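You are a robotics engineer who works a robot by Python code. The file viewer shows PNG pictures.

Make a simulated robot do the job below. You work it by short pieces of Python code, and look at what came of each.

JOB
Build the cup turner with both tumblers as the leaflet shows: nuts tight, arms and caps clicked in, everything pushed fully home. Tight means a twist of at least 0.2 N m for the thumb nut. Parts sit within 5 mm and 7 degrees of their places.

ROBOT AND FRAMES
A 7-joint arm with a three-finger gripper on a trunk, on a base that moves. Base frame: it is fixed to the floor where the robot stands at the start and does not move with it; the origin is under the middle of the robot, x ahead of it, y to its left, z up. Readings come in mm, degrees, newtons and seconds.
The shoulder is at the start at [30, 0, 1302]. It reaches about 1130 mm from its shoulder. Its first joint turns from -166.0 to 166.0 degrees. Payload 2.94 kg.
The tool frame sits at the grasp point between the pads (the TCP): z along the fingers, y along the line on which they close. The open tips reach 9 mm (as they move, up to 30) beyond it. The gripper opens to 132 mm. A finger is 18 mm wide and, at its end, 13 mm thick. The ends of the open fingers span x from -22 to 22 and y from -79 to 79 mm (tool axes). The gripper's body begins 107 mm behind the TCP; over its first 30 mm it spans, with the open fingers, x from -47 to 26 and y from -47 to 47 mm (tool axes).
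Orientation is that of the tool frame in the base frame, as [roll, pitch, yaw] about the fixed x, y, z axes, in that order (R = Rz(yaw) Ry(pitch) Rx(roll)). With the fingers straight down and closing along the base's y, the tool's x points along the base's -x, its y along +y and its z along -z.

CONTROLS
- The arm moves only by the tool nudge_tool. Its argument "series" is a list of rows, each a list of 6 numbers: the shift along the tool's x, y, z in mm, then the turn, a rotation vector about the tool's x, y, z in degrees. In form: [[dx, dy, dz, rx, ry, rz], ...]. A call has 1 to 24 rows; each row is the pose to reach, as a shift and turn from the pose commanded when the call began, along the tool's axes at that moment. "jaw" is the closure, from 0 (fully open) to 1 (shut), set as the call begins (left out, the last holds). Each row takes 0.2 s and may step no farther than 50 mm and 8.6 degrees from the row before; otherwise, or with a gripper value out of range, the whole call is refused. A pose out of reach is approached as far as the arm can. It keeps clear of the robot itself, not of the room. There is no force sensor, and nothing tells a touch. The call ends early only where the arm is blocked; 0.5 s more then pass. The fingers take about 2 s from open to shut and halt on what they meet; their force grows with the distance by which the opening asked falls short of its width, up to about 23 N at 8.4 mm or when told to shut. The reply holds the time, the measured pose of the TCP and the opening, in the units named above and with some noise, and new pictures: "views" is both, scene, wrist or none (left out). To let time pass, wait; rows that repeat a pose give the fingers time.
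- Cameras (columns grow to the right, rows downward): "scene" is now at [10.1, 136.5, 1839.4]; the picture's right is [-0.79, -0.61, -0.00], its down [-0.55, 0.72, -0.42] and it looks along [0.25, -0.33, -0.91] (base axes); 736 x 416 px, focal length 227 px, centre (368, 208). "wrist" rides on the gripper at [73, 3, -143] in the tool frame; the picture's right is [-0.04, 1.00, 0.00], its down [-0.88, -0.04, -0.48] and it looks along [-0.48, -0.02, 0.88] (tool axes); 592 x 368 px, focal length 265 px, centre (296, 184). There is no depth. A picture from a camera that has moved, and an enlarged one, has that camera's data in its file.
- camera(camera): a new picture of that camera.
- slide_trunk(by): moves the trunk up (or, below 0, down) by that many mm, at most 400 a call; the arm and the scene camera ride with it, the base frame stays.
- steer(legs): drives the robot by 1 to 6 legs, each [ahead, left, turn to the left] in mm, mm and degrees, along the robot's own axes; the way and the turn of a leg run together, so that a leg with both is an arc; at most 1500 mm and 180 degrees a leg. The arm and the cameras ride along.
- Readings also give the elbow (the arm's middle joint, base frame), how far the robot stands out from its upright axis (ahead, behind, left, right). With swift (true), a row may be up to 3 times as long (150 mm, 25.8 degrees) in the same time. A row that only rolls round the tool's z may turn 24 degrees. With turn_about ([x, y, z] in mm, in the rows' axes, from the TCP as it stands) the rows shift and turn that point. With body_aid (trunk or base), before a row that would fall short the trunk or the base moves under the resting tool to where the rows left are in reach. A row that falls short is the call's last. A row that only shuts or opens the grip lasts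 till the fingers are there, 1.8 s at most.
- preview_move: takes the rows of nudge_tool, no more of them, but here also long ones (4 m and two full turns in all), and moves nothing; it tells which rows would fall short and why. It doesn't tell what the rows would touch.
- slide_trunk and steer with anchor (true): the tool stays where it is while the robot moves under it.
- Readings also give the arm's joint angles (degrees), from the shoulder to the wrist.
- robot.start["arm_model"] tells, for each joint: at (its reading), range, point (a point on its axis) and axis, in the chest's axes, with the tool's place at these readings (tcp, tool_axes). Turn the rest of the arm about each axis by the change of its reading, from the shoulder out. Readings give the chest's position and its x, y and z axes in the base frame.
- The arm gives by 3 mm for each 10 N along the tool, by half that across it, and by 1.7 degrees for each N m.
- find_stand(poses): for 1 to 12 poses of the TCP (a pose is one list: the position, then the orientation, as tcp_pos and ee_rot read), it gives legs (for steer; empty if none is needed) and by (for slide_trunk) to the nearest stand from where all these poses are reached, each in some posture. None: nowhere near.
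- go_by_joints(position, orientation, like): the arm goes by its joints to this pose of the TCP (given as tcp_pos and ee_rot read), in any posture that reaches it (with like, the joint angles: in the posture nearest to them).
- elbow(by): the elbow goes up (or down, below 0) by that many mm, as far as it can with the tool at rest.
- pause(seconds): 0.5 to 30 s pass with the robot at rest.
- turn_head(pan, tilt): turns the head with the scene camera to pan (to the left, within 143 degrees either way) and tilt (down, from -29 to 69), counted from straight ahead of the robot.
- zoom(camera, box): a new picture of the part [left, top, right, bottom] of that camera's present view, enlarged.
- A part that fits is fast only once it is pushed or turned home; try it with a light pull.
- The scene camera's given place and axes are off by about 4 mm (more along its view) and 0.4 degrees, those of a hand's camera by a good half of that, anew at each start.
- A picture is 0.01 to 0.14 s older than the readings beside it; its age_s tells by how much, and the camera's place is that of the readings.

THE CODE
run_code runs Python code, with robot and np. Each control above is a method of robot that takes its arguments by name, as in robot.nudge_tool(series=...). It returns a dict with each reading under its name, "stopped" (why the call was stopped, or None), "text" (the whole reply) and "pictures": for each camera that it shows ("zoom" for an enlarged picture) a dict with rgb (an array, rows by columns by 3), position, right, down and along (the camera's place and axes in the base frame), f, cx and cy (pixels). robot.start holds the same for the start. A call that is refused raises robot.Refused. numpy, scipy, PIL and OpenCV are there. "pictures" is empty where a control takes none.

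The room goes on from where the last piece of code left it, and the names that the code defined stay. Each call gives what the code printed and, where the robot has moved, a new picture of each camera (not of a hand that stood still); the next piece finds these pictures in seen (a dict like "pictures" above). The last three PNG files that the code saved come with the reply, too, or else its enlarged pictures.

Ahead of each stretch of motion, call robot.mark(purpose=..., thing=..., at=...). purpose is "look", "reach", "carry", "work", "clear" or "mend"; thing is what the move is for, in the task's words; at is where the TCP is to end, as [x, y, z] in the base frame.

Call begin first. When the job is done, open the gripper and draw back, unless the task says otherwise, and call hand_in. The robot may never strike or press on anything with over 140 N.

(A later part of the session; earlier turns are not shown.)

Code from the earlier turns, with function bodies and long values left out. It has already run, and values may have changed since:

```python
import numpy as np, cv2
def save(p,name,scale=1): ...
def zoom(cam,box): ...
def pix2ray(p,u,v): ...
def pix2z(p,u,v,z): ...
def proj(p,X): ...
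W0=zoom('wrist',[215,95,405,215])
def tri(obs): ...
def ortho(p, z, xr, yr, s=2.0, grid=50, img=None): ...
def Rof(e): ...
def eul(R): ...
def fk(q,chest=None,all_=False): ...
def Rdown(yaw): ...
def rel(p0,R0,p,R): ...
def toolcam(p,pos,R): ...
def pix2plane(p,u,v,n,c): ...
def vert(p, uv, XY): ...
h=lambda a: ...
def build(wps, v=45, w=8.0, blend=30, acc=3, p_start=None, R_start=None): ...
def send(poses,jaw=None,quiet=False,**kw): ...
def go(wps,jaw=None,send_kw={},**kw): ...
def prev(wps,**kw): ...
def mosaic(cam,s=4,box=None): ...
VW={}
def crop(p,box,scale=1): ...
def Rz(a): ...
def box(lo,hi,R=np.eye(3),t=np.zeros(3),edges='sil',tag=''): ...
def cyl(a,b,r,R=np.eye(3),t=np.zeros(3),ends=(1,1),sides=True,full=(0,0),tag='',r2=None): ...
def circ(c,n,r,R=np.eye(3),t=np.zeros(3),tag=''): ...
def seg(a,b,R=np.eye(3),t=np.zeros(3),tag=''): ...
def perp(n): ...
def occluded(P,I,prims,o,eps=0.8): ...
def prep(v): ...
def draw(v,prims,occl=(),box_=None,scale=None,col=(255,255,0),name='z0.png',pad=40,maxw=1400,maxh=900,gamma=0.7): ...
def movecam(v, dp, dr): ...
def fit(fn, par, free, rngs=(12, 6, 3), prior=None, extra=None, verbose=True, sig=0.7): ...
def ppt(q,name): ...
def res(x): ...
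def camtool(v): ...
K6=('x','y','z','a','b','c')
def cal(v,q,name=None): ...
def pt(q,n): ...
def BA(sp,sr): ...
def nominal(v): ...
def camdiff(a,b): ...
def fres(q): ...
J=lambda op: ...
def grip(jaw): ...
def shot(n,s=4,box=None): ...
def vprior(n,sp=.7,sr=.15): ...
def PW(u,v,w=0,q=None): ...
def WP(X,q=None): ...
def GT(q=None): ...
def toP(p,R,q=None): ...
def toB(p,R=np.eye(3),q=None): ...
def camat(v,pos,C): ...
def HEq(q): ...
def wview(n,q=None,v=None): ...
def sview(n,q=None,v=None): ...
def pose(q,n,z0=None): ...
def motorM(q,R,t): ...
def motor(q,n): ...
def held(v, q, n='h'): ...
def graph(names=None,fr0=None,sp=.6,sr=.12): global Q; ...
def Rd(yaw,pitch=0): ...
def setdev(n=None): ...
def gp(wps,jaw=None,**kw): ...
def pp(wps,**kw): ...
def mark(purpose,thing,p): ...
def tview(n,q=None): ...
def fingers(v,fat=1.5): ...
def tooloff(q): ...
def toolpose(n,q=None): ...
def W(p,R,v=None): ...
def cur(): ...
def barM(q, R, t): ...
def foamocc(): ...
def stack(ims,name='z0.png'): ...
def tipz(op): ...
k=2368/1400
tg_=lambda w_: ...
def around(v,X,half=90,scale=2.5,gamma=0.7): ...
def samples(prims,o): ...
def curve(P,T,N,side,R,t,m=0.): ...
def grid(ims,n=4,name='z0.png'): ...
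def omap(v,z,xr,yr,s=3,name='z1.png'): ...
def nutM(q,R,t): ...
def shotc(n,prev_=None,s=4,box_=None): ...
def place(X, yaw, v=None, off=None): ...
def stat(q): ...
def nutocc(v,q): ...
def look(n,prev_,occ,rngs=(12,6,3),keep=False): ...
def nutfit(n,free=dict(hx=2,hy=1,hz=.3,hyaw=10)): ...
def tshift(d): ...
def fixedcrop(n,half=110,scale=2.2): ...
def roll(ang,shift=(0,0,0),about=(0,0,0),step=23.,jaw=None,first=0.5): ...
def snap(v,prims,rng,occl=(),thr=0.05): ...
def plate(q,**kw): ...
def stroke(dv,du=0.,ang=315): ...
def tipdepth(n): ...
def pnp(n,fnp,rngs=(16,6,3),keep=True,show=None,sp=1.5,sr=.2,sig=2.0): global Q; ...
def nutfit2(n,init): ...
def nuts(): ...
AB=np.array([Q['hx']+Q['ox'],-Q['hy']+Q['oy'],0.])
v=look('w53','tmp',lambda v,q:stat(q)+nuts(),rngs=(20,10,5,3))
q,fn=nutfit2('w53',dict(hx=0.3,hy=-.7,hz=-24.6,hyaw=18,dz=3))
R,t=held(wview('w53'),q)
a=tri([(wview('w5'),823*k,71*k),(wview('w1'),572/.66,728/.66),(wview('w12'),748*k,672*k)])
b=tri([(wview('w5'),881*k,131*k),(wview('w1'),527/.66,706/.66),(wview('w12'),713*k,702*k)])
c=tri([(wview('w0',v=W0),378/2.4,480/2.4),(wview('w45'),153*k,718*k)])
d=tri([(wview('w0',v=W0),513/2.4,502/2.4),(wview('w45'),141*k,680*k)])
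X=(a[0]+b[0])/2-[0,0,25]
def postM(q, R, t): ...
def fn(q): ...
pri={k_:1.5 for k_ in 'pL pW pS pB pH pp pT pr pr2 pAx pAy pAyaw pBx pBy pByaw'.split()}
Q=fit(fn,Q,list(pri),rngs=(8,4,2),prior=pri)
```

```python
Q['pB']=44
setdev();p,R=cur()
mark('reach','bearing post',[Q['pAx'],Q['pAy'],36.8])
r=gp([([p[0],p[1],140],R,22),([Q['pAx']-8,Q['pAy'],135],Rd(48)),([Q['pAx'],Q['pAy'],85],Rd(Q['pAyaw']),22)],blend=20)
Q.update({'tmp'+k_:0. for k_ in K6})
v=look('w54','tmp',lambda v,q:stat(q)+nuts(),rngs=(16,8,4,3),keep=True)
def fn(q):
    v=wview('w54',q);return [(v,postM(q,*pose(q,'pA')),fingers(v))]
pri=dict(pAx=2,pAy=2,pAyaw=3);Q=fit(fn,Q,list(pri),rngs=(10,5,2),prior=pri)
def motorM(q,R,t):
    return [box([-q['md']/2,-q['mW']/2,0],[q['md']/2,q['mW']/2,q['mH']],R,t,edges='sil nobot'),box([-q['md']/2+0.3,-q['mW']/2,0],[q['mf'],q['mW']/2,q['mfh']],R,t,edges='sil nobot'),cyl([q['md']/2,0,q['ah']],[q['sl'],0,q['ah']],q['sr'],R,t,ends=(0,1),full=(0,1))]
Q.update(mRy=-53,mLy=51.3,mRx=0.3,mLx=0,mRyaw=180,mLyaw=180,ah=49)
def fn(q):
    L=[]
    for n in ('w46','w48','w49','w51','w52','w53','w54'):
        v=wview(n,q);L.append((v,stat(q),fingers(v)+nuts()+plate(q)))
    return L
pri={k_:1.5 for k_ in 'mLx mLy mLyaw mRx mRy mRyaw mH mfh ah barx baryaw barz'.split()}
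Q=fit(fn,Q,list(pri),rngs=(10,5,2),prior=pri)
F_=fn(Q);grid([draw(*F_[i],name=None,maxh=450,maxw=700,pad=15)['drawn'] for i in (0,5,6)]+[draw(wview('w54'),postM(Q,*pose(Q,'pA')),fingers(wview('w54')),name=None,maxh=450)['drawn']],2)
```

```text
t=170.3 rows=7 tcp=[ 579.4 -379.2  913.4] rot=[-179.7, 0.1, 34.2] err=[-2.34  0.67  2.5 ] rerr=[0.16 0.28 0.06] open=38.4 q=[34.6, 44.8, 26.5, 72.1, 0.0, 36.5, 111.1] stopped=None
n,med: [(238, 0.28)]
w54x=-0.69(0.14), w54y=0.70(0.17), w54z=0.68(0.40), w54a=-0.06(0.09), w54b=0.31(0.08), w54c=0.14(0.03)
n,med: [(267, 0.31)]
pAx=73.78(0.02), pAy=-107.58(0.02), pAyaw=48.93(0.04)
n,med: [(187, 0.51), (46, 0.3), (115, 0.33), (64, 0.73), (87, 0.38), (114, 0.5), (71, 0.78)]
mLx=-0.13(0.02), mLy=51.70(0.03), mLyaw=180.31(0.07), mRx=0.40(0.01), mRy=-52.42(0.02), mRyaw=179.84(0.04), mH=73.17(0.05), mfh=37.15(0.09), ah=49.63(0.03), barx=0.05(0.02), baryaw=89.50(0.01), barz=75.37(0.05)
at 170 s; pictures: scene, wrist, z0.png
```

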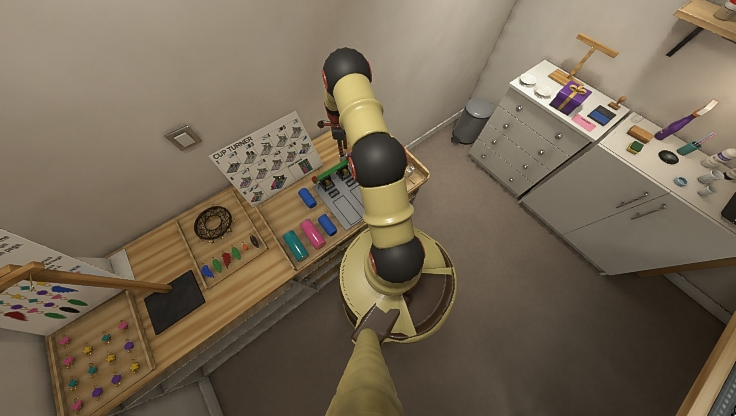

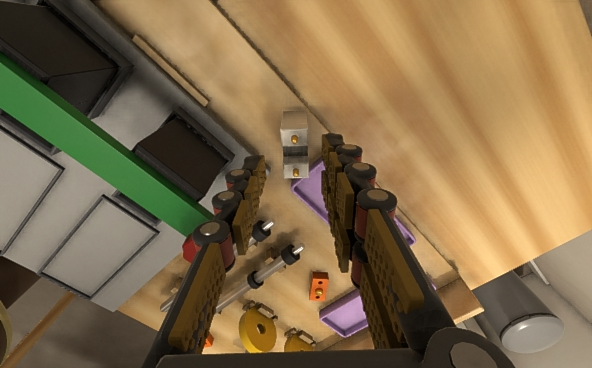

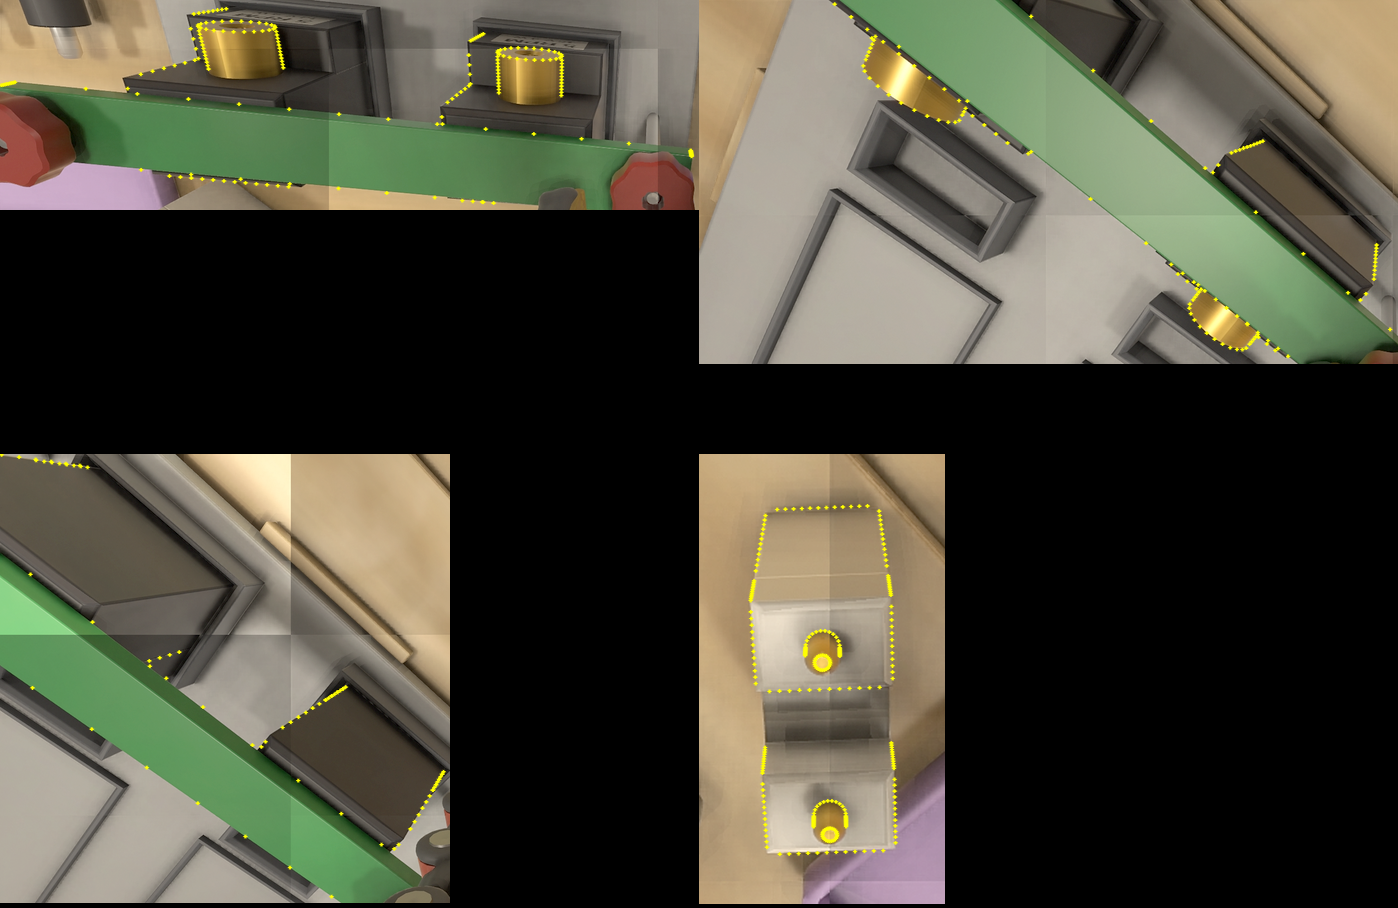

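```python
def heldfit(n,M,free,rngs=(8,4,2),occ=lambda v,q:[],fat=0.5):
    def fn(q):
        v=wview(n,q);return [(v,M(q,*held(v,q)),fingers(v,fat)+occ(v,q))]
    q=fit(fn,Q,list(free),rngs=rngs,prior=free);v=wview(n);print('held at',held(v,q)[1],eul(held(v,q)[0]),'tool',v['tp']);return q
def look(n,prev_,occ,rngs=(12,6,3),keep=False,feat=None):
    shot(n)
    if prev_: Q.update({n+k_:Q[prev_+k_] for k_ in K6})
    pnp(n,lambda v,q:(plate(q)+(stat(q) if feat is None else feat(q)),fingers(v)+nuts()+occ(v,q)),rngs=rngs,keep=keep);return wview(n)
setdev('w54')
r=gp([([Q['pAx'],Q['pAy'],36.8],Rd(Q['pAyaw']),18)],jaw=J(32))
r=grip(1.0)
shotc('w55','w54',4,[148,92,444,276])
Q.update(hx=0,hy=0,hz=-50.7,hyaw=0,hro=0,hpi=0)
Q=heldfit('w55',postM,dict(hx=2,hy=1,hz=.6,hyaw=1,hro=.5,hpi=.3))
assert 18<r['opening']<22 and abs(Q['hx'])<2
mark('carry','bearing post',[-73,52,50.7])
p,R=cur();setdev()
wps=[([p[0],p[1],110],R,32),([50,-85,172],Rd(58)),([-60,38,172],Rd(84)),place([-73,52,70],90),place([-73,52,24],90,18)]
pp(wps,w=8.4,blend=25);r=gp(wps,w=8.4,blend=25)
v=look('w56',None,lambda v,q:postM(q,*held(v,q)),keep=True)
Q=heldfit('w56',postM,dict(hx=1,hy=1,hz=.3,hyaw=1,hro=.5,hpi=.5))
draw(v,plate(Q)+stat(Q)+postM(Q,*held(v,Q)),fingers(v)+nuts(),box_=[300,0,2000,1100],maxw=1200);
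```

```text
t=171.5 rows=4 tcp=[ 580.6 -378.6  864.1] rot=[-179.9, -0.3, 34.3] err=[-1.97  2.09  2.09] rerr=[0.24 0.15 0.31] open=32.6 q=[34.8, 49.7, 27.3, 69.2, 0.6, 33.4, 110.4] stopped=None
t=172.4 rows=1 tcp=[ 580.4 -378.4  864.3] rot=[-179.9, -0.3, 33.8] err=[-2.17  2.29  2.29] rerr=[ 0.24  0.14 -0.19] open=19.7 q=[34.8, 49.8, 27.3, 69.1, 0.7, 33.5, 110.9] stopped=None
n,med: [(200, 0.35)]
hx=-0.15(0.07), hy=-0.08(0.05), hz=-50.27(0.13), hyaw=-0.31(0.05), hro=-0.23(0.05), hpi=-0.22(0.06)
held at [  73.74 -107.75  -13.47] [-0.23 -0.22 48.62] tool [  73.78 -107.58   36.8 ]
13 every row is in reach
t=176.1 rows=13 tcp=[ 479.7 -188.5  901.6] rot=[-179.8, -0.2, 75.1] err=[-1.37 -0.01  1.39] rerr=[ 0.22  0.17 -0.1 ] open=19.7 q=[22.9, 26.3, 40.0, 96.4, 0.7, 17.2, 81.3] stopped=None
n,med: [(290, 0.25)]
w56x=-0.08(0.09), w56y=0.06(0.07), w56z=-0.59(0.15), w56a=0.01(0.06), w56b=0.13(0.05), w56c=-0.02(0.02)
n,med: [(197, 0.34)]
hx=-1.13(0.06), hy=0.13(0.06), hz=-50.85(0.13), hyaw=-0.19(0.05), hro=-0.08(0.06), hpi=0.41(0.05)
held at [-73.4   51.09  22.83] [ 0.05  0.41 89.79] tool [-73.16  52.21  73.67]
at 176 s; pictures: scene, wrist, z0.png
```

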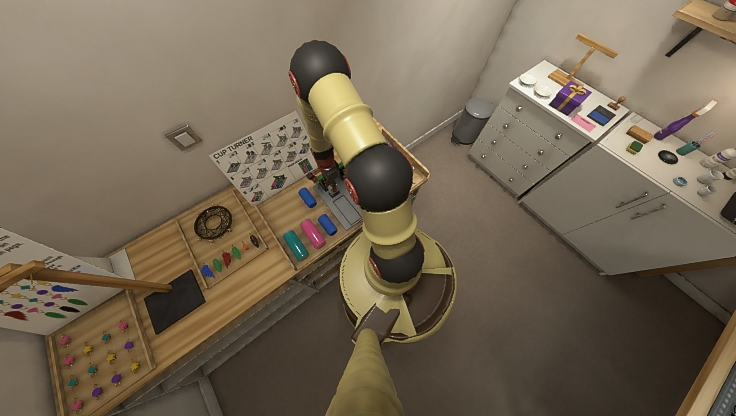

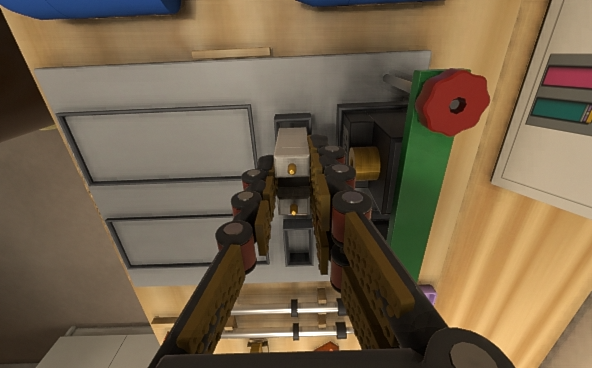

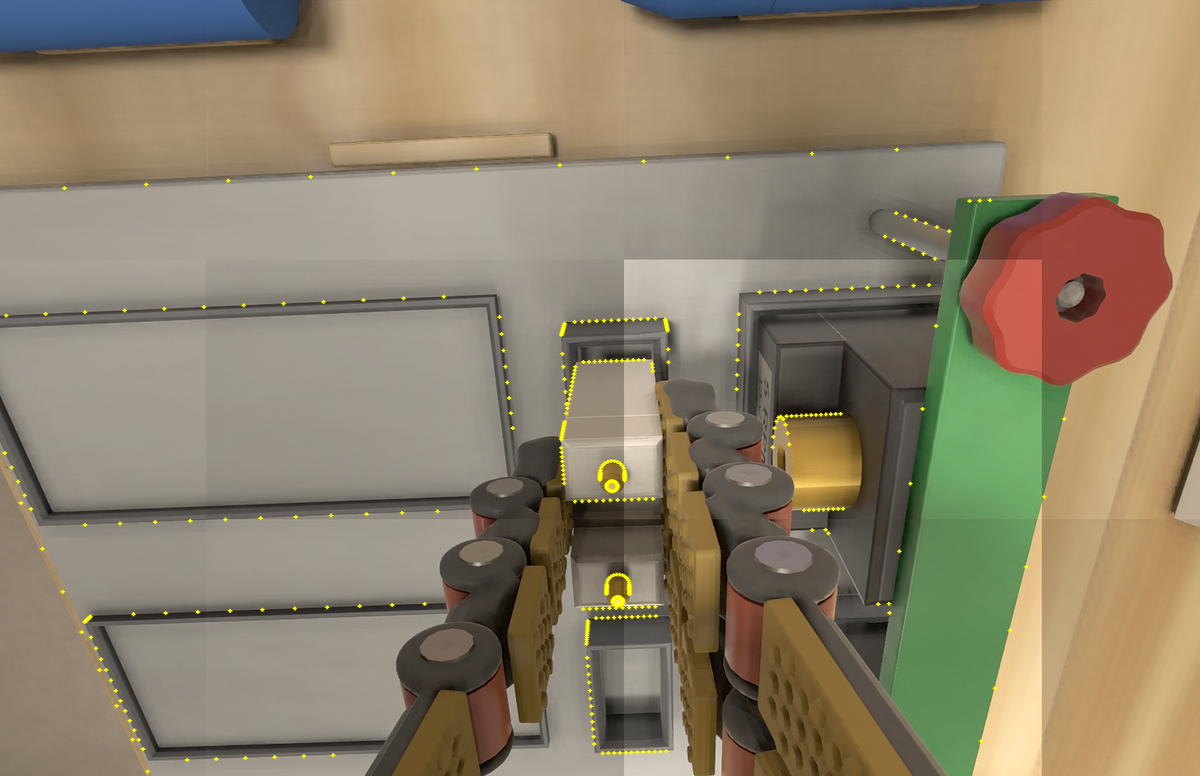

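```python
Q.update(hx=-0.7,hy=0.08,hz=-50.6,hpi=0.1)
setdev('w56')
r=gp([place([-73,51.8,16],90.2,5),place([-73,51.8,-2],90.2,6)],blend=0)
v=look('w57','w56',lambda v,q:postM(q,*held(v,q)))
q=heldfit('w57',postM,dict(hx=1,hy=1,hz=.3,hyaw=1,hro=.5,hpi=.5))
draw(v,plate(Q)+stat(Q)+postM(q,*held(v,q)),fingers(v)+nuts(),box_=[800,300,1600,900],maxw=800);
```

```text
t=177.5 rows=6 tcp=[ 480.3 -187.2  877.9] rot=[-179.8, -0.2, 75.1] err=[-1.08  1.07  2.77] rerr=[ 0.26  0.29 -0.32] open=19.7 q=[22.9, 29.0, 40.8, 94.6, 0.9, 15.5, 81.1] stopped=None
n,med: [(291, 0.29)]
w57x=-0.24(0.07), w57y=0.35(0.05), w57z=1.24(0.13), w57a=0.07(0.05), w57b=0.31(0.05), w57c=-0.22(0.02)
n,med: [(197, 0.36)]
hx=-1.76(0.06), hy=0.46(0.06), hz=-51.29(0.13), hyaw=-0.15(0.05), hro=0.22(0.06), hpi=0.77(0.05)
held at [-73.71  51.08  -0.86] [ 0.41  0.7  89.85] tool [-73.09  52.79  50.43]
at 178 s; pictures: scene, wrist, z0.png
```

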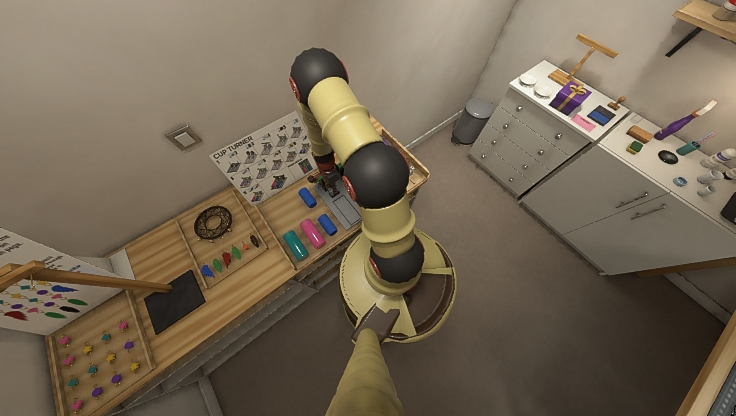

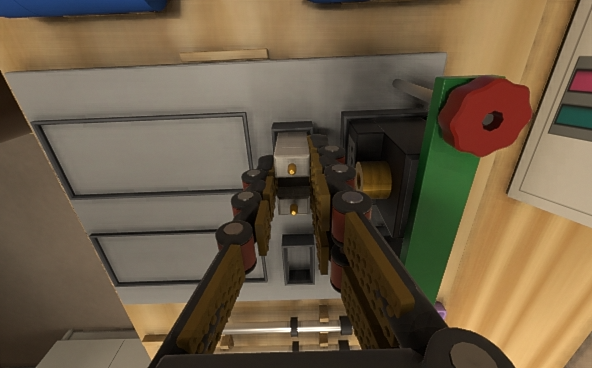

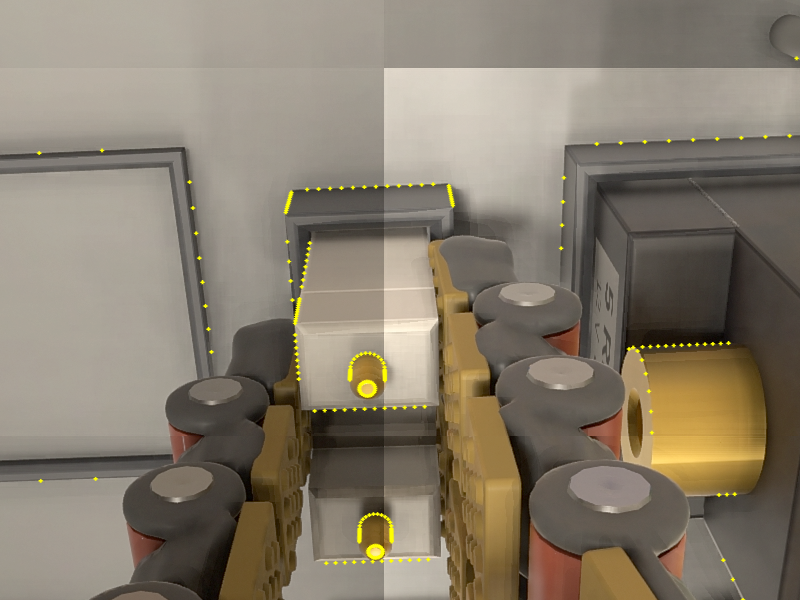

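```python
mark('clear','bearing post',[-73,52,105])
r=grip(J(29))
Q.update(pLx=-73.2,pLy=51.9,pLz=0.,pLyaw=90.)
setdev();p,R=cur()
mark('reach','second bearing post',[Q['pBx'],Q['pBy'],36.8])
wps=[([p[0],p[1],112],R,26),([Q['pBx']+8,Q['pBy']+25,108],Rd(92)),([Q['pBx'],Q['pBy'],85],Rd(Q['pByaw']),22)]
r=gp(wps,blend=20)
shot('w58')
def fn(q):
    v=wview('w58',q);return [(v,postM(q,*pose(q,'pB')),fingers(v))]
pri=dict(pBx=2,pBy=2,pByaw=3);Q=fit(fn,Q,list(pri),rngs=(12,5,2),prior=pri)
draw(*fn(Q)[0],pad=120,maxh=500);
```

```text
t=178.6 rows=1 tcp=[ 479.7 -187.3  876.4] rot=[179.8, 0.2, 75.2] err=[-1.68  0.97  1.27] rerr=[-0.23  0.01 -0.22] open=29.1 q=[22.8, 28.9, 41.0, 94.8, 0.0, 14.8, 82.0] stopped=None
t=181.9 rows=14 tcp=[ 246.9 -520.9  911.2] rot=[-179.9, 0.1, 77.6] err=[-1.96 -0.47  0.52] rerr=[-0.1   0.15  0.01] open=29.1 q=[67.4, 32.3, 35.6, 86.3, -0.1, 25.5, 35.1] stopped=None
n,med: [(275, 0.43)]
pBx=-212.10(0.01), pBy=-327.85(0.02), pByaw=92.30(0.05)
at 182 s; pictures: scene, wrist, z0.png
```

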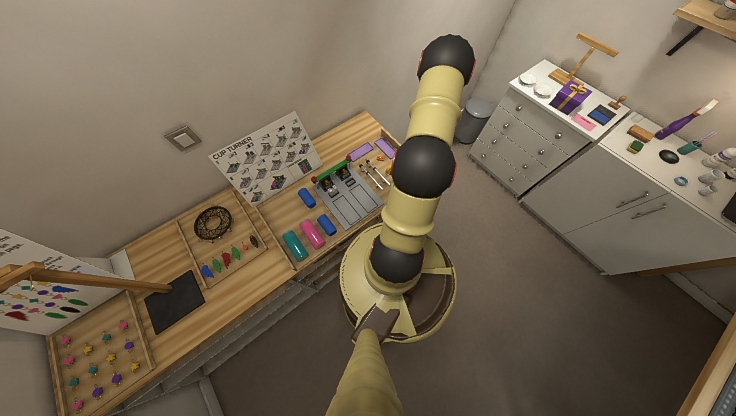

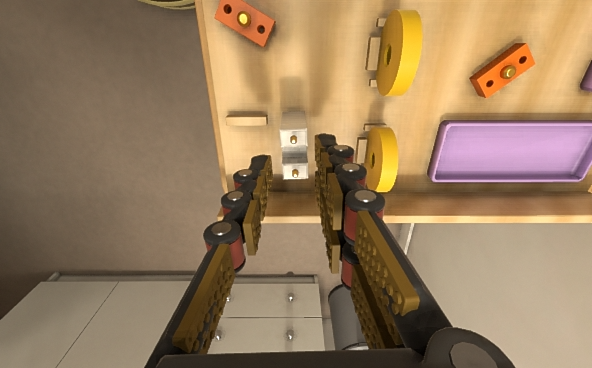

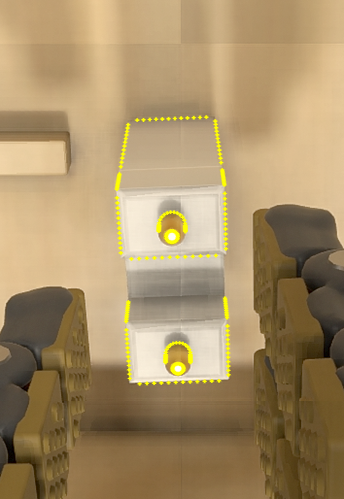

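```python
setdev('w58')
r=gp([([Q['pBx'],Q['pBy'],36.8],Rd(Q['pByaw']),18)])
r=grip(1.0)
shotc('w59','w58',4,[148,92,444,276])
Q.update(hx=0,hy=0,hz=-50.7,hyaw=0,hro=0,hpi=0)
Q=heldfit('w59',postM,dict(hx=2,hy=1,hz=.2,hyaw=1,hro=.1,hpi=.05))
assert 18<r['opening']<22 and abs(Q['hx'])<2
mark('carry','second bearing post',[-73,-52,50.7])
p,R=cur();setdev()
wps=[([p[0],p[1],115],R,32),place([-80,-70,66],90),place([-73,-52.2,24],90,18)]
pp(wps,w=8.4,blend=25);r=gp(wps,w=8.4,blend=25)
def stat(q): return motor(q,'mL')+motor(q,'mR')+barM(q,*pose(q,'bar'))
def posts(q): return sum([postM(q,*pose(q,n)) for n in ('pL','pR') if n+'x' in q],[])
v=look('w60',None,lambda v,q:postM(q,*held(v,q))+posts(q),keep=True)
Q=heldfit('w60',postM,dict(hx=1,hy=1,hz=.2,hyaw=1,hro=.1,hpi=.05))
draw(v,plate(Q)+stat(Q)+posts(Q)+postM(Q,*held(v,Q)),fingers(v)+nuts(),box_=[300,0,2000,1100],maxw=1200);
```

```text
t=183.2 rows=4 tcp=[ 248.3 -518.6  864.1] rot=[-179.9, 0.0, 77.6] err=[-1.32  1.78  1.62] rerr=[-0.01  0.12  0.1 ] open=29.1 q=[67.3, 37.4, 36.8, 83.2, -0.1, 22.4, 35.2] stopped=None
t=184.2 rows=1 tcp=[ 248.5 -518.7  864.3] rot=[-179.7, -0.1, 77.6] err=[-1.12  1.68  1.82] rerr=[0.13 0.3  0.1 ] open=20.0 q=[67.2, 37.4, 36.8, 83.1, -0.2, 22.6, 35.3] stopped=None
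n,med: [(200, 0.41)]
hx=-0.52(0.08), hy=0.03(0.05), hz=-50.52(0.13), hyaw=-0.23(0.05), hro=-0.11(0.04), hpi=-0.05(0.04)
held at [-212.12 -328.37  -13.72] [-0.11 -0.05 92.08] tool [-212.1  -327.85   36.8 ]
13 every row is in reach
t=187.3 rows=13 tcp=[ 453.9 -288.2  902. ] rot=[180.0, 0.0, 75.5] err=[-0.75  0.71  1.6 ] rerr=[-0.03  0.03  0.3 ] open=20.0 q=[34.4, 27.8, 39.8, 92.5, 0.1, 19.7, 70.0] stopped=None
n,med: [(282, 0.25)]
w60x=0.11(0.08), w60y=0.56(0.08), w60z=-0.05(0.12), w60a=-0.08(0.07), w60b=-0.03(0.05), w60c=0.30(0.02)
n,med: [(200, 0.35)]
hx=-0.90(0.08), hy=0.05(0.05), hz=-50.88(0.12), hyaw=-0.07(0.05), hro=-0.15(0.05), hpi=0.01(0.04)
held at [-72.88 -52.1   23.59] [-0.18  0.09 90.22] tool [-72.86 -51.13  74.47]
at 187 s; pictures: scene, wrist, z0.png
```

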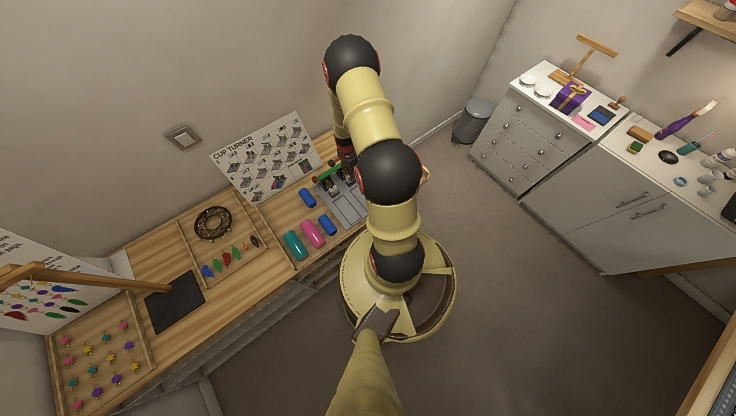

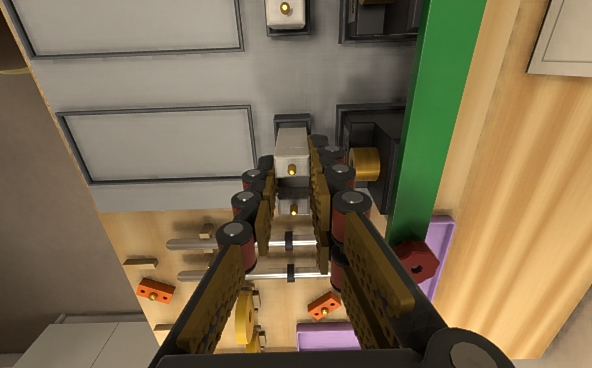

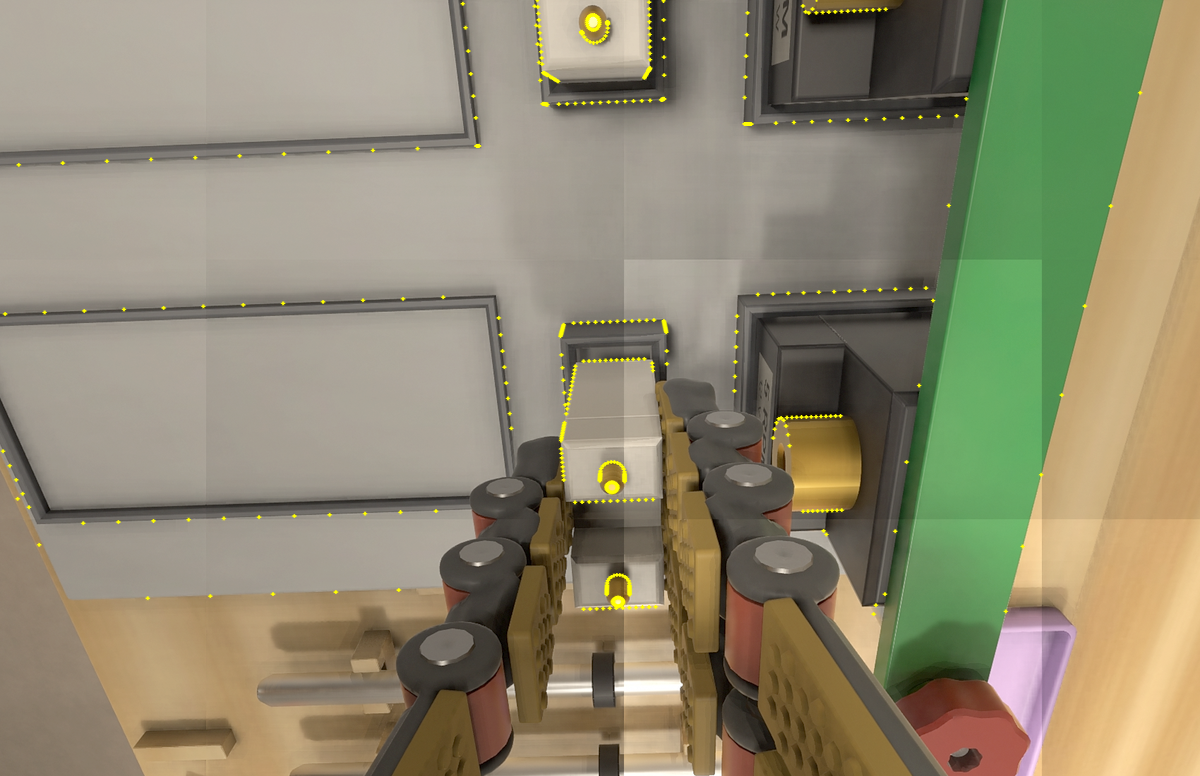

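```python
setdev('w60')
r=gp([place([-73,-52.3,16],90.1,5),place([-73,-52.3,-2],90.1,6)],blend=0)
v=look('w61','w60',lambda v,q:postM(q,*held(v,q))+posts(q));print(held(v,Q)[1])
assert abs(held(v,Q)[1][2])<1.5
mark('clear','second bearing post',[-73,-52,105])
r=grip(J(29))
Q.update(pRx=-73,pRy=-52.3,pRz=0.,pRyaw=90.)
def trayM(q,R,t):
    a,b=q['tL']/2,q['tW']/2;c=5
    L=[]
    for s in (1,-1):
        for P0,P1,n in (([-a+c,s*b,0],[a-c,s*b,0],[0,s,0]),([s*a,-b+c,0],[s*a,b-c,0],[s,0,0])):
            P0,P1,n=np.array(P0,float),np.array(P1,float),np.array(n,float);ss=np.linspace(0,1,16)[:,None];P=P0+ss*(P1-P0);T=np.tile((P1-P0)/np.linalg.norm(P1-P0),(16,1));N=np.tile(n,(16,1))
            L+=[curve(P+[0,0,q['tH']],T,N,-1,R,t,0.0),curve(P+[0,0,.5],T,N,1,R,t,0.0)]
    L.append(box([-a+1,-b+1,0],[a-1,b-1,q['tH']-1],R,t,edges='none',tag='noocc'))
    return L
v=wview('w5');print([pix2z(v,a*k,b*k,-3) for a,b in ((915,48),(1316,35),(1268,195),(899,208))])
v=wview('w58');print([pix2z(v,a*4,b*4,-3) for a,b in ((440,121),(428,181))])
Q.update(tL=148,tW=58,tH=11,tAx=63.5,tAy=-214,tAyaw=90,tBx=-4,tBy=-345,tByaw=0)
grid([draw(wview(n),trayM(Q,*pose(Q,t_)),fingers(wview(n)),name=None,maxw=700,maxh=420)['drawn'] for n,t_ in (('w5','tA'),('w0','tA'),('w0','tB'),('w58','tB'))],2)
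```

```text
t=188.6 rows=6 tcp=[ 452.7 -288.2  878.7] rot=[-179.9, -0.2, 75.0] err=[-1.8   0.94  3.89] rerr=[ 0.11  0.06 -0.  ] open=20.0 q=[34.5, 30.6, 40.5, 90.6, 0.4, 18.2, 70.1] stopped=None
n,med: [(266, 0.31)]
w61x=-0.18(0.07), w61y=0.51(0.09), w61z=1.74(0.14), w61a=-0.07(0.10), w61b=0.01(0.06), w61c=0.04(0.02)
[-73.33 -52.34  -0.22]
t=189.7 rows=1 tcp=[ 451.7 -288.8  876.2] rot=[-179.8, -0.3, 75.0] err=[-2.8   0.34  1.39] rerr=[ 0.23  0.13 -0.  ] open=29.2 q=[34.5, 30.8, 40.5, 90.6, 0.5, 18.1, 69.9] stopped=None
[array([  90.1 , -140.47,   -3.  ]), array([  88.57, -289.82,   -3.  ]), array([  32.15, -293.7 ,   -3.  ]), array([  32.97, -140.79,   -3.  ])]
[array([ -84.3 , -314.02,   -3.  ]), array([ -80.89, -373.42,   -3.  ])]
at 190 s; pictures: scene, wrist, z0.png
```

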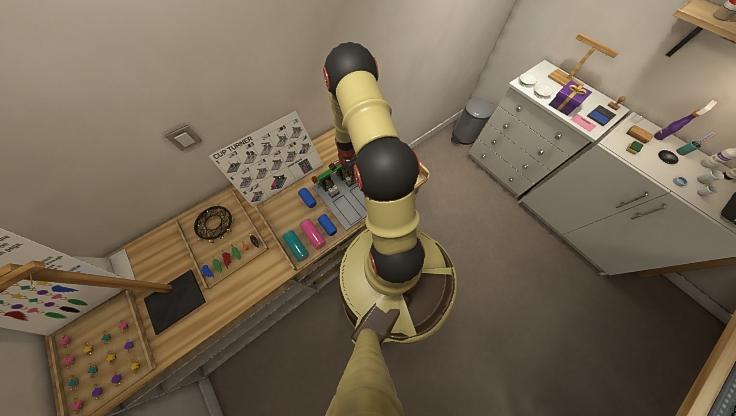

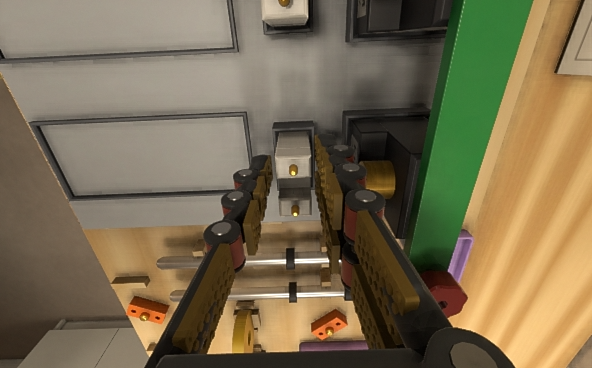

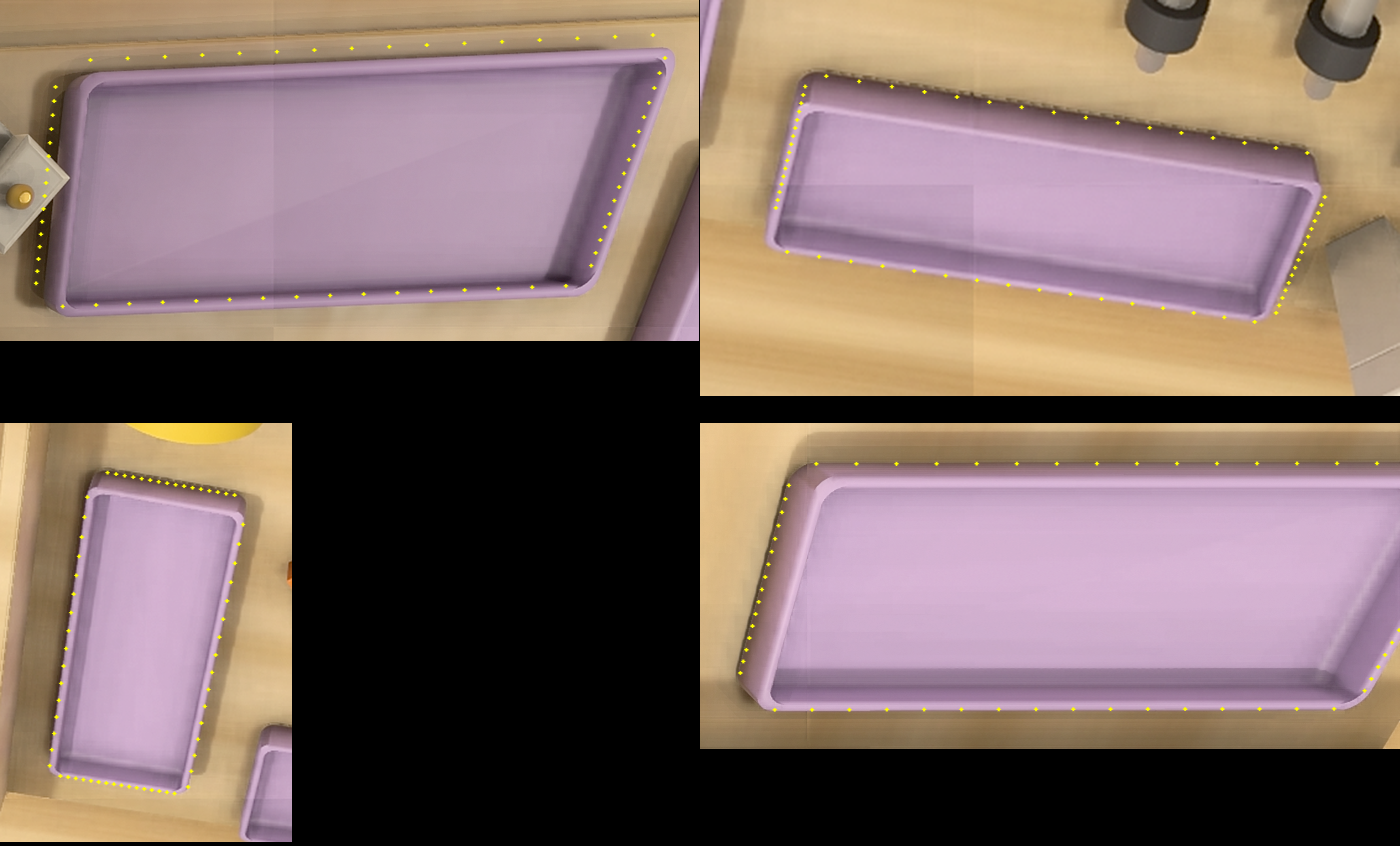

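```python
Q.update(tAx=61,tAy=-217,tH=13)
def fn(q):
    return [(wview(n,q),trayM(q,*pose(q,t_)),fingers(wview(n,q))) for n,t_ in (('w5','tA'),('w6','tA'),('w0','tA'),('w53','tA'),('w0','tB'),('w58','tB'),('w15','tB'),('w45','tB'))]
pri={k_:2. for k_ in 'tL tW tH tAx tAy tAyaw tBx tBy tByaw'.split()}
Q=fit(fn,Q,list(pri),rngs=(10,5,2),prior=pri)
v=wview('w58');print('wall',[pix2z(v,a*4,b*4,-14) for a,b in ((500,193),(300,193))])
F_=fn(Q);grid([draw(*F_[i],name=None,maxw=700,maxh=300)['drawn'] for i in (0,2,6,5)],2)
save(crop(VW['w58'],[1500,400,2368,950],1.4),'z1.png')
```

```text
n,med: [(62, 0.29), (46, 0.4), (64, 0.13), (62, 0.93), (64, 0.61), (39, 0.42), (11, 0.4), (22, 0.67)]
tL=146.46(0.07), tW=57.61(0.04), tH=13.82(0.07), tAx=60.82(0.02), tAy=-215.84(0.04), tAyaw=90.03(0.02), tBx=-6.18(0.05), tBy=-345.07(0.04), tByaw=-0.02(0.06)
wall [array([   5.04, -393.6 ,  -14.  ]), array([-206.54, -393.17,  -14.  ])]
at 190 s; pictures: z0.png, z1.png
```

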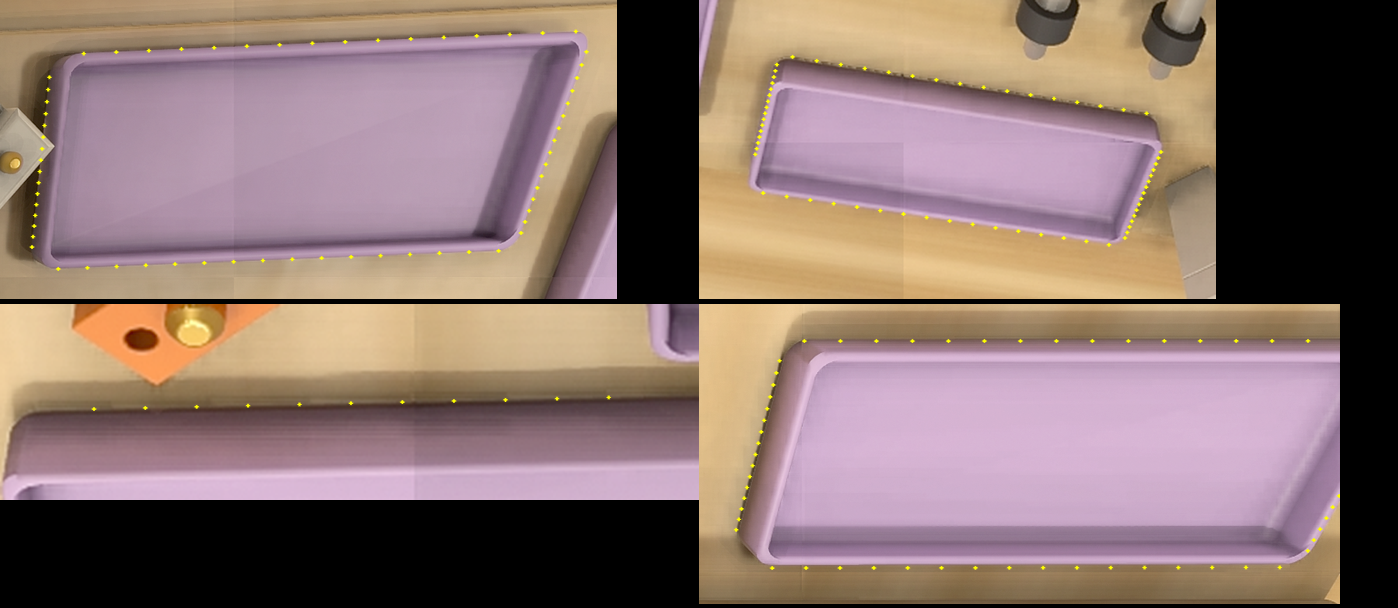

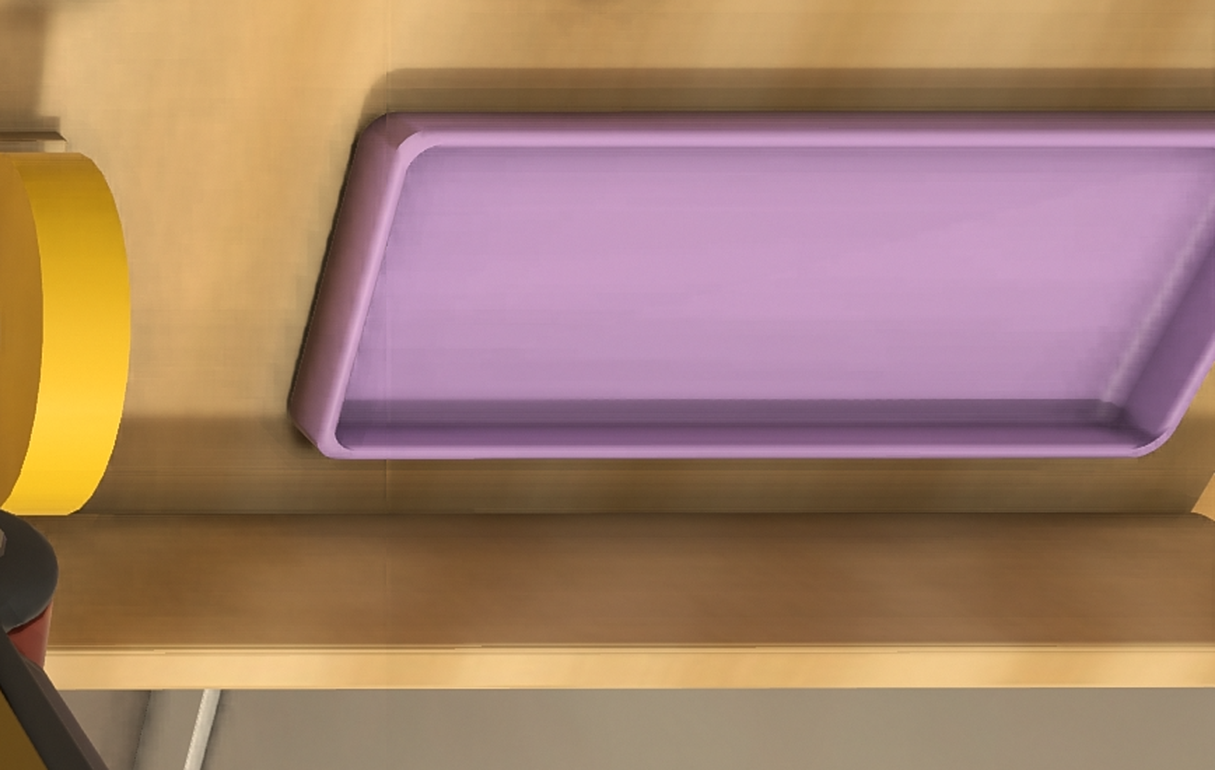

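```python
Q.update(tL=146.8,tW=57.5,tH=13.8)
setdev();p,R=cur()
mark('reach','drip tray',[Q['tAx'],Q['tAy'],13.6])
r=gp([([p[0],p[1],132],R,26),([30,-185,132],Rd(90)),([Q['tAx'],Q['tAy'],75],Rd(90),30)],blend=22)
shot('w62')
def fn(q):
    v=wview('w62',q);return [(v,trayM(q,*pose(q,'tA')),fingers(v))]
pri=dict(tAx=2,tAy=2,tAyaw=3);Q=fit(fn,Q,list(pri),rngs=(12,5,2),prior=pri)
draw(*fn(Q)[0],pad=120,maxh=600);
```

```text
t=192.5 rows=11 tcp=[ 539.1 -481.4  903.5] rot=[-179.8, -0.3, 75.0] err=[-2.96  0.4   2.67] rerr=[ 0.31  0.14 -0.2 ] open=29.2 q=[43.5, 50.5, 23.9, 65.7, 0.2, 39.8, 61.3] stopped=None
n,med: [(42, 0.72)]
tAx=62.52(0.09), tAy=-214.75(0.03), tAyaw=90.25(0.10)
at 192 s; pictures: scene, wrist, z0.png
```

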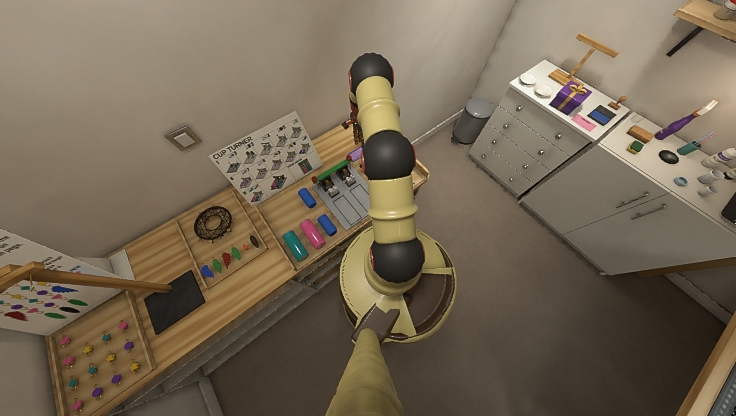

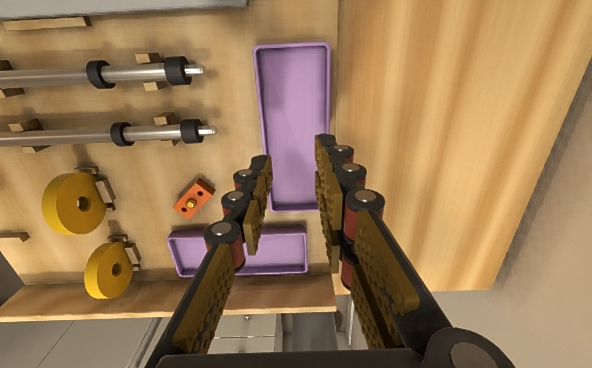

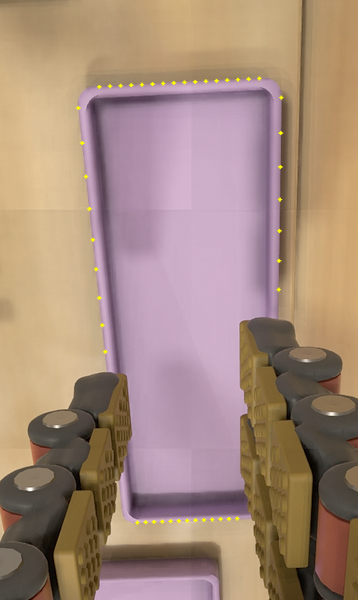

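```python
setdev('w62');ya=Q['tAyaw']
r=gp([([Q['tAx'],Q['tAy'],38],Rd(ya),6.5),([Q['tAx'],Q['tAy'],13.4],Rd(ya),10)],jaw=J(68))
r=grip(1.0)
shotc('w63','w62')
Q.update(hx=0,hy=0,hz=-27.3,hyaw=0,hro=0,hpi=0)
Q=heldfit('w63',trayM,dict(hx=2,hy=1,hz=.5,hyaw=1))
v=wview('w63');draw(v,trayM(Q,*held(v,Q)),fingers(v),pad=150,maxh=700);
```

```text
t=194.9 rows=10 tcp=[ 542.5 -480.   841.5] rot=[179.9, -0.1, 75.5] err=[-1.51  1.15  2.27] rerr=[ 0.04 -0.1   0.05] open=67.9 q=[43.2, 56.7, 24.4, 61.9, 0.0, 36.6, 61.2] stopped=None
t=196.2 rows=1 tcp=[ 542.2 -480.1  841.2] rot=[-179.8, 0.0, 75.5] err=[-1.81  1.05  1.97] rerr=[0.02 0.22 0.05] open=58.1 q=[43.2, 56.9, 24.3, 61.7, 0.0, 36.9, 61.2] stopped=None
n,med: [(55, 0.35)]
hx=-0.49(0.02), hy=0.39(0.03), hz=-28.36(0.06), hyaw=-0.17(0.04)
held at [  62.12 -215.24  -14.96] [ 0.    0.   90.08] tool [  62.52 -214.75   13.4 ]
at 196 s; pictures: scene, wrist, z0.png
```

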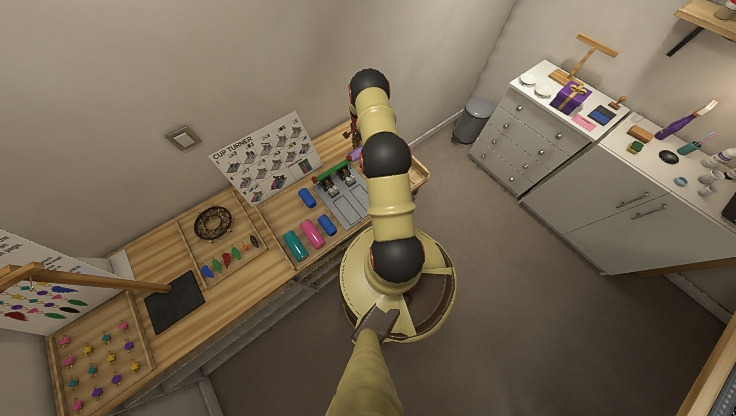

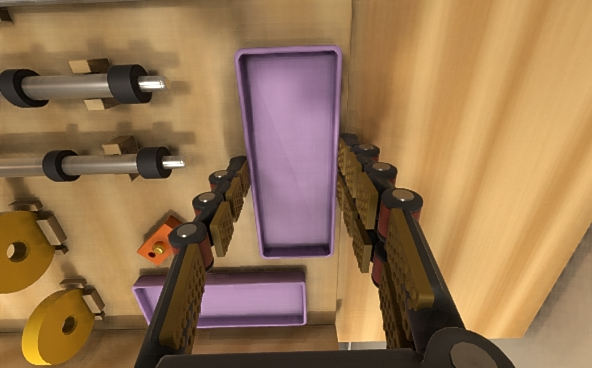

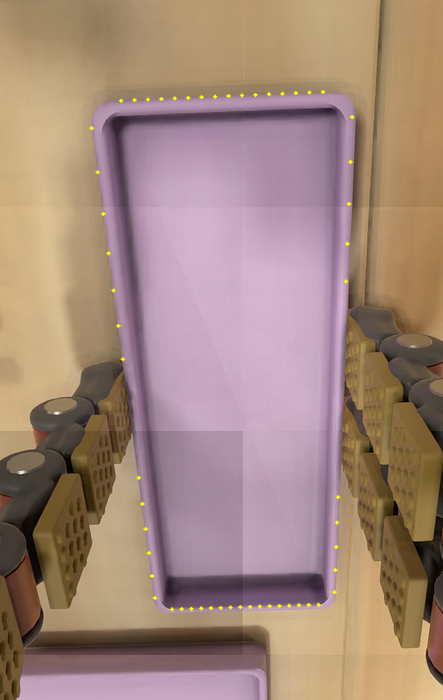

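```python
Q['hz']=-28.0
mark('carry','drip tray',[-184,52,28])
p,R=cur();setdev()
wps=[([p[0],p[1]-3,120],Rd(95),38),([-110,-120,138],Rd(140)),place([-184,45,70],177),place([-184,52,11],180,22)]
pp(wps,w=8.4,blend=30);r=gp(wps,w=8.4,blend=30)
def trayocc(v,q):
    R,t=held(v,q);return [box([-74,-29.5,0],[74,29.5,14.5],R,t,'none')]
v=look('w64',None,lambda v,q:trayocc(v,q)+posts(q),keep=True)
Q=heldfit('w64',trayM,dict(hx=2,hy=1,hz=.5,hyaw=1,hpi=.5))
draw(v,plate(Q)+stat(Q)+posts(Q)+trayM(Q,*held(v,Q)),fingers(v)+nuts(),box_=[0,0,2000,1472],maxw=1200);
```

```text
17 every row is in reach
t=200.0 rows=17 tcp=[ 374.3 -157.8  865.7] rot=[-180.0, 0.0, 165.3] err=[-0.37  2.15  0.79] rerr=[-0.03  0.03  0.1 ] open=58.1 q=[25.0, 22.0, 48.2, 106.5, 1.2, 3.2, -11.6] stopped=None
n,med: [(170, 0.16)]
w64x=0.35(0.09), w64y=0.17(0.11), w64z=-0.45(0.26), w64a=-0.08(0.10), w64b=-0.03(0.09), w64c=-0.09(0.04)
n,med: [(50, 0.38)]
hx=-0.57(0.06), hy=0.08(0.03), hz=-27.87(0.11), hyaw=0.17(0.04), hpi=-1.06(0.10)
held at [-183.55   52.45   10.68] [   0.08   -1.03 -179.92] tool [-184.14   52.56   38.55]
at 200 s; pictures: scene, wrist, z0.png
```

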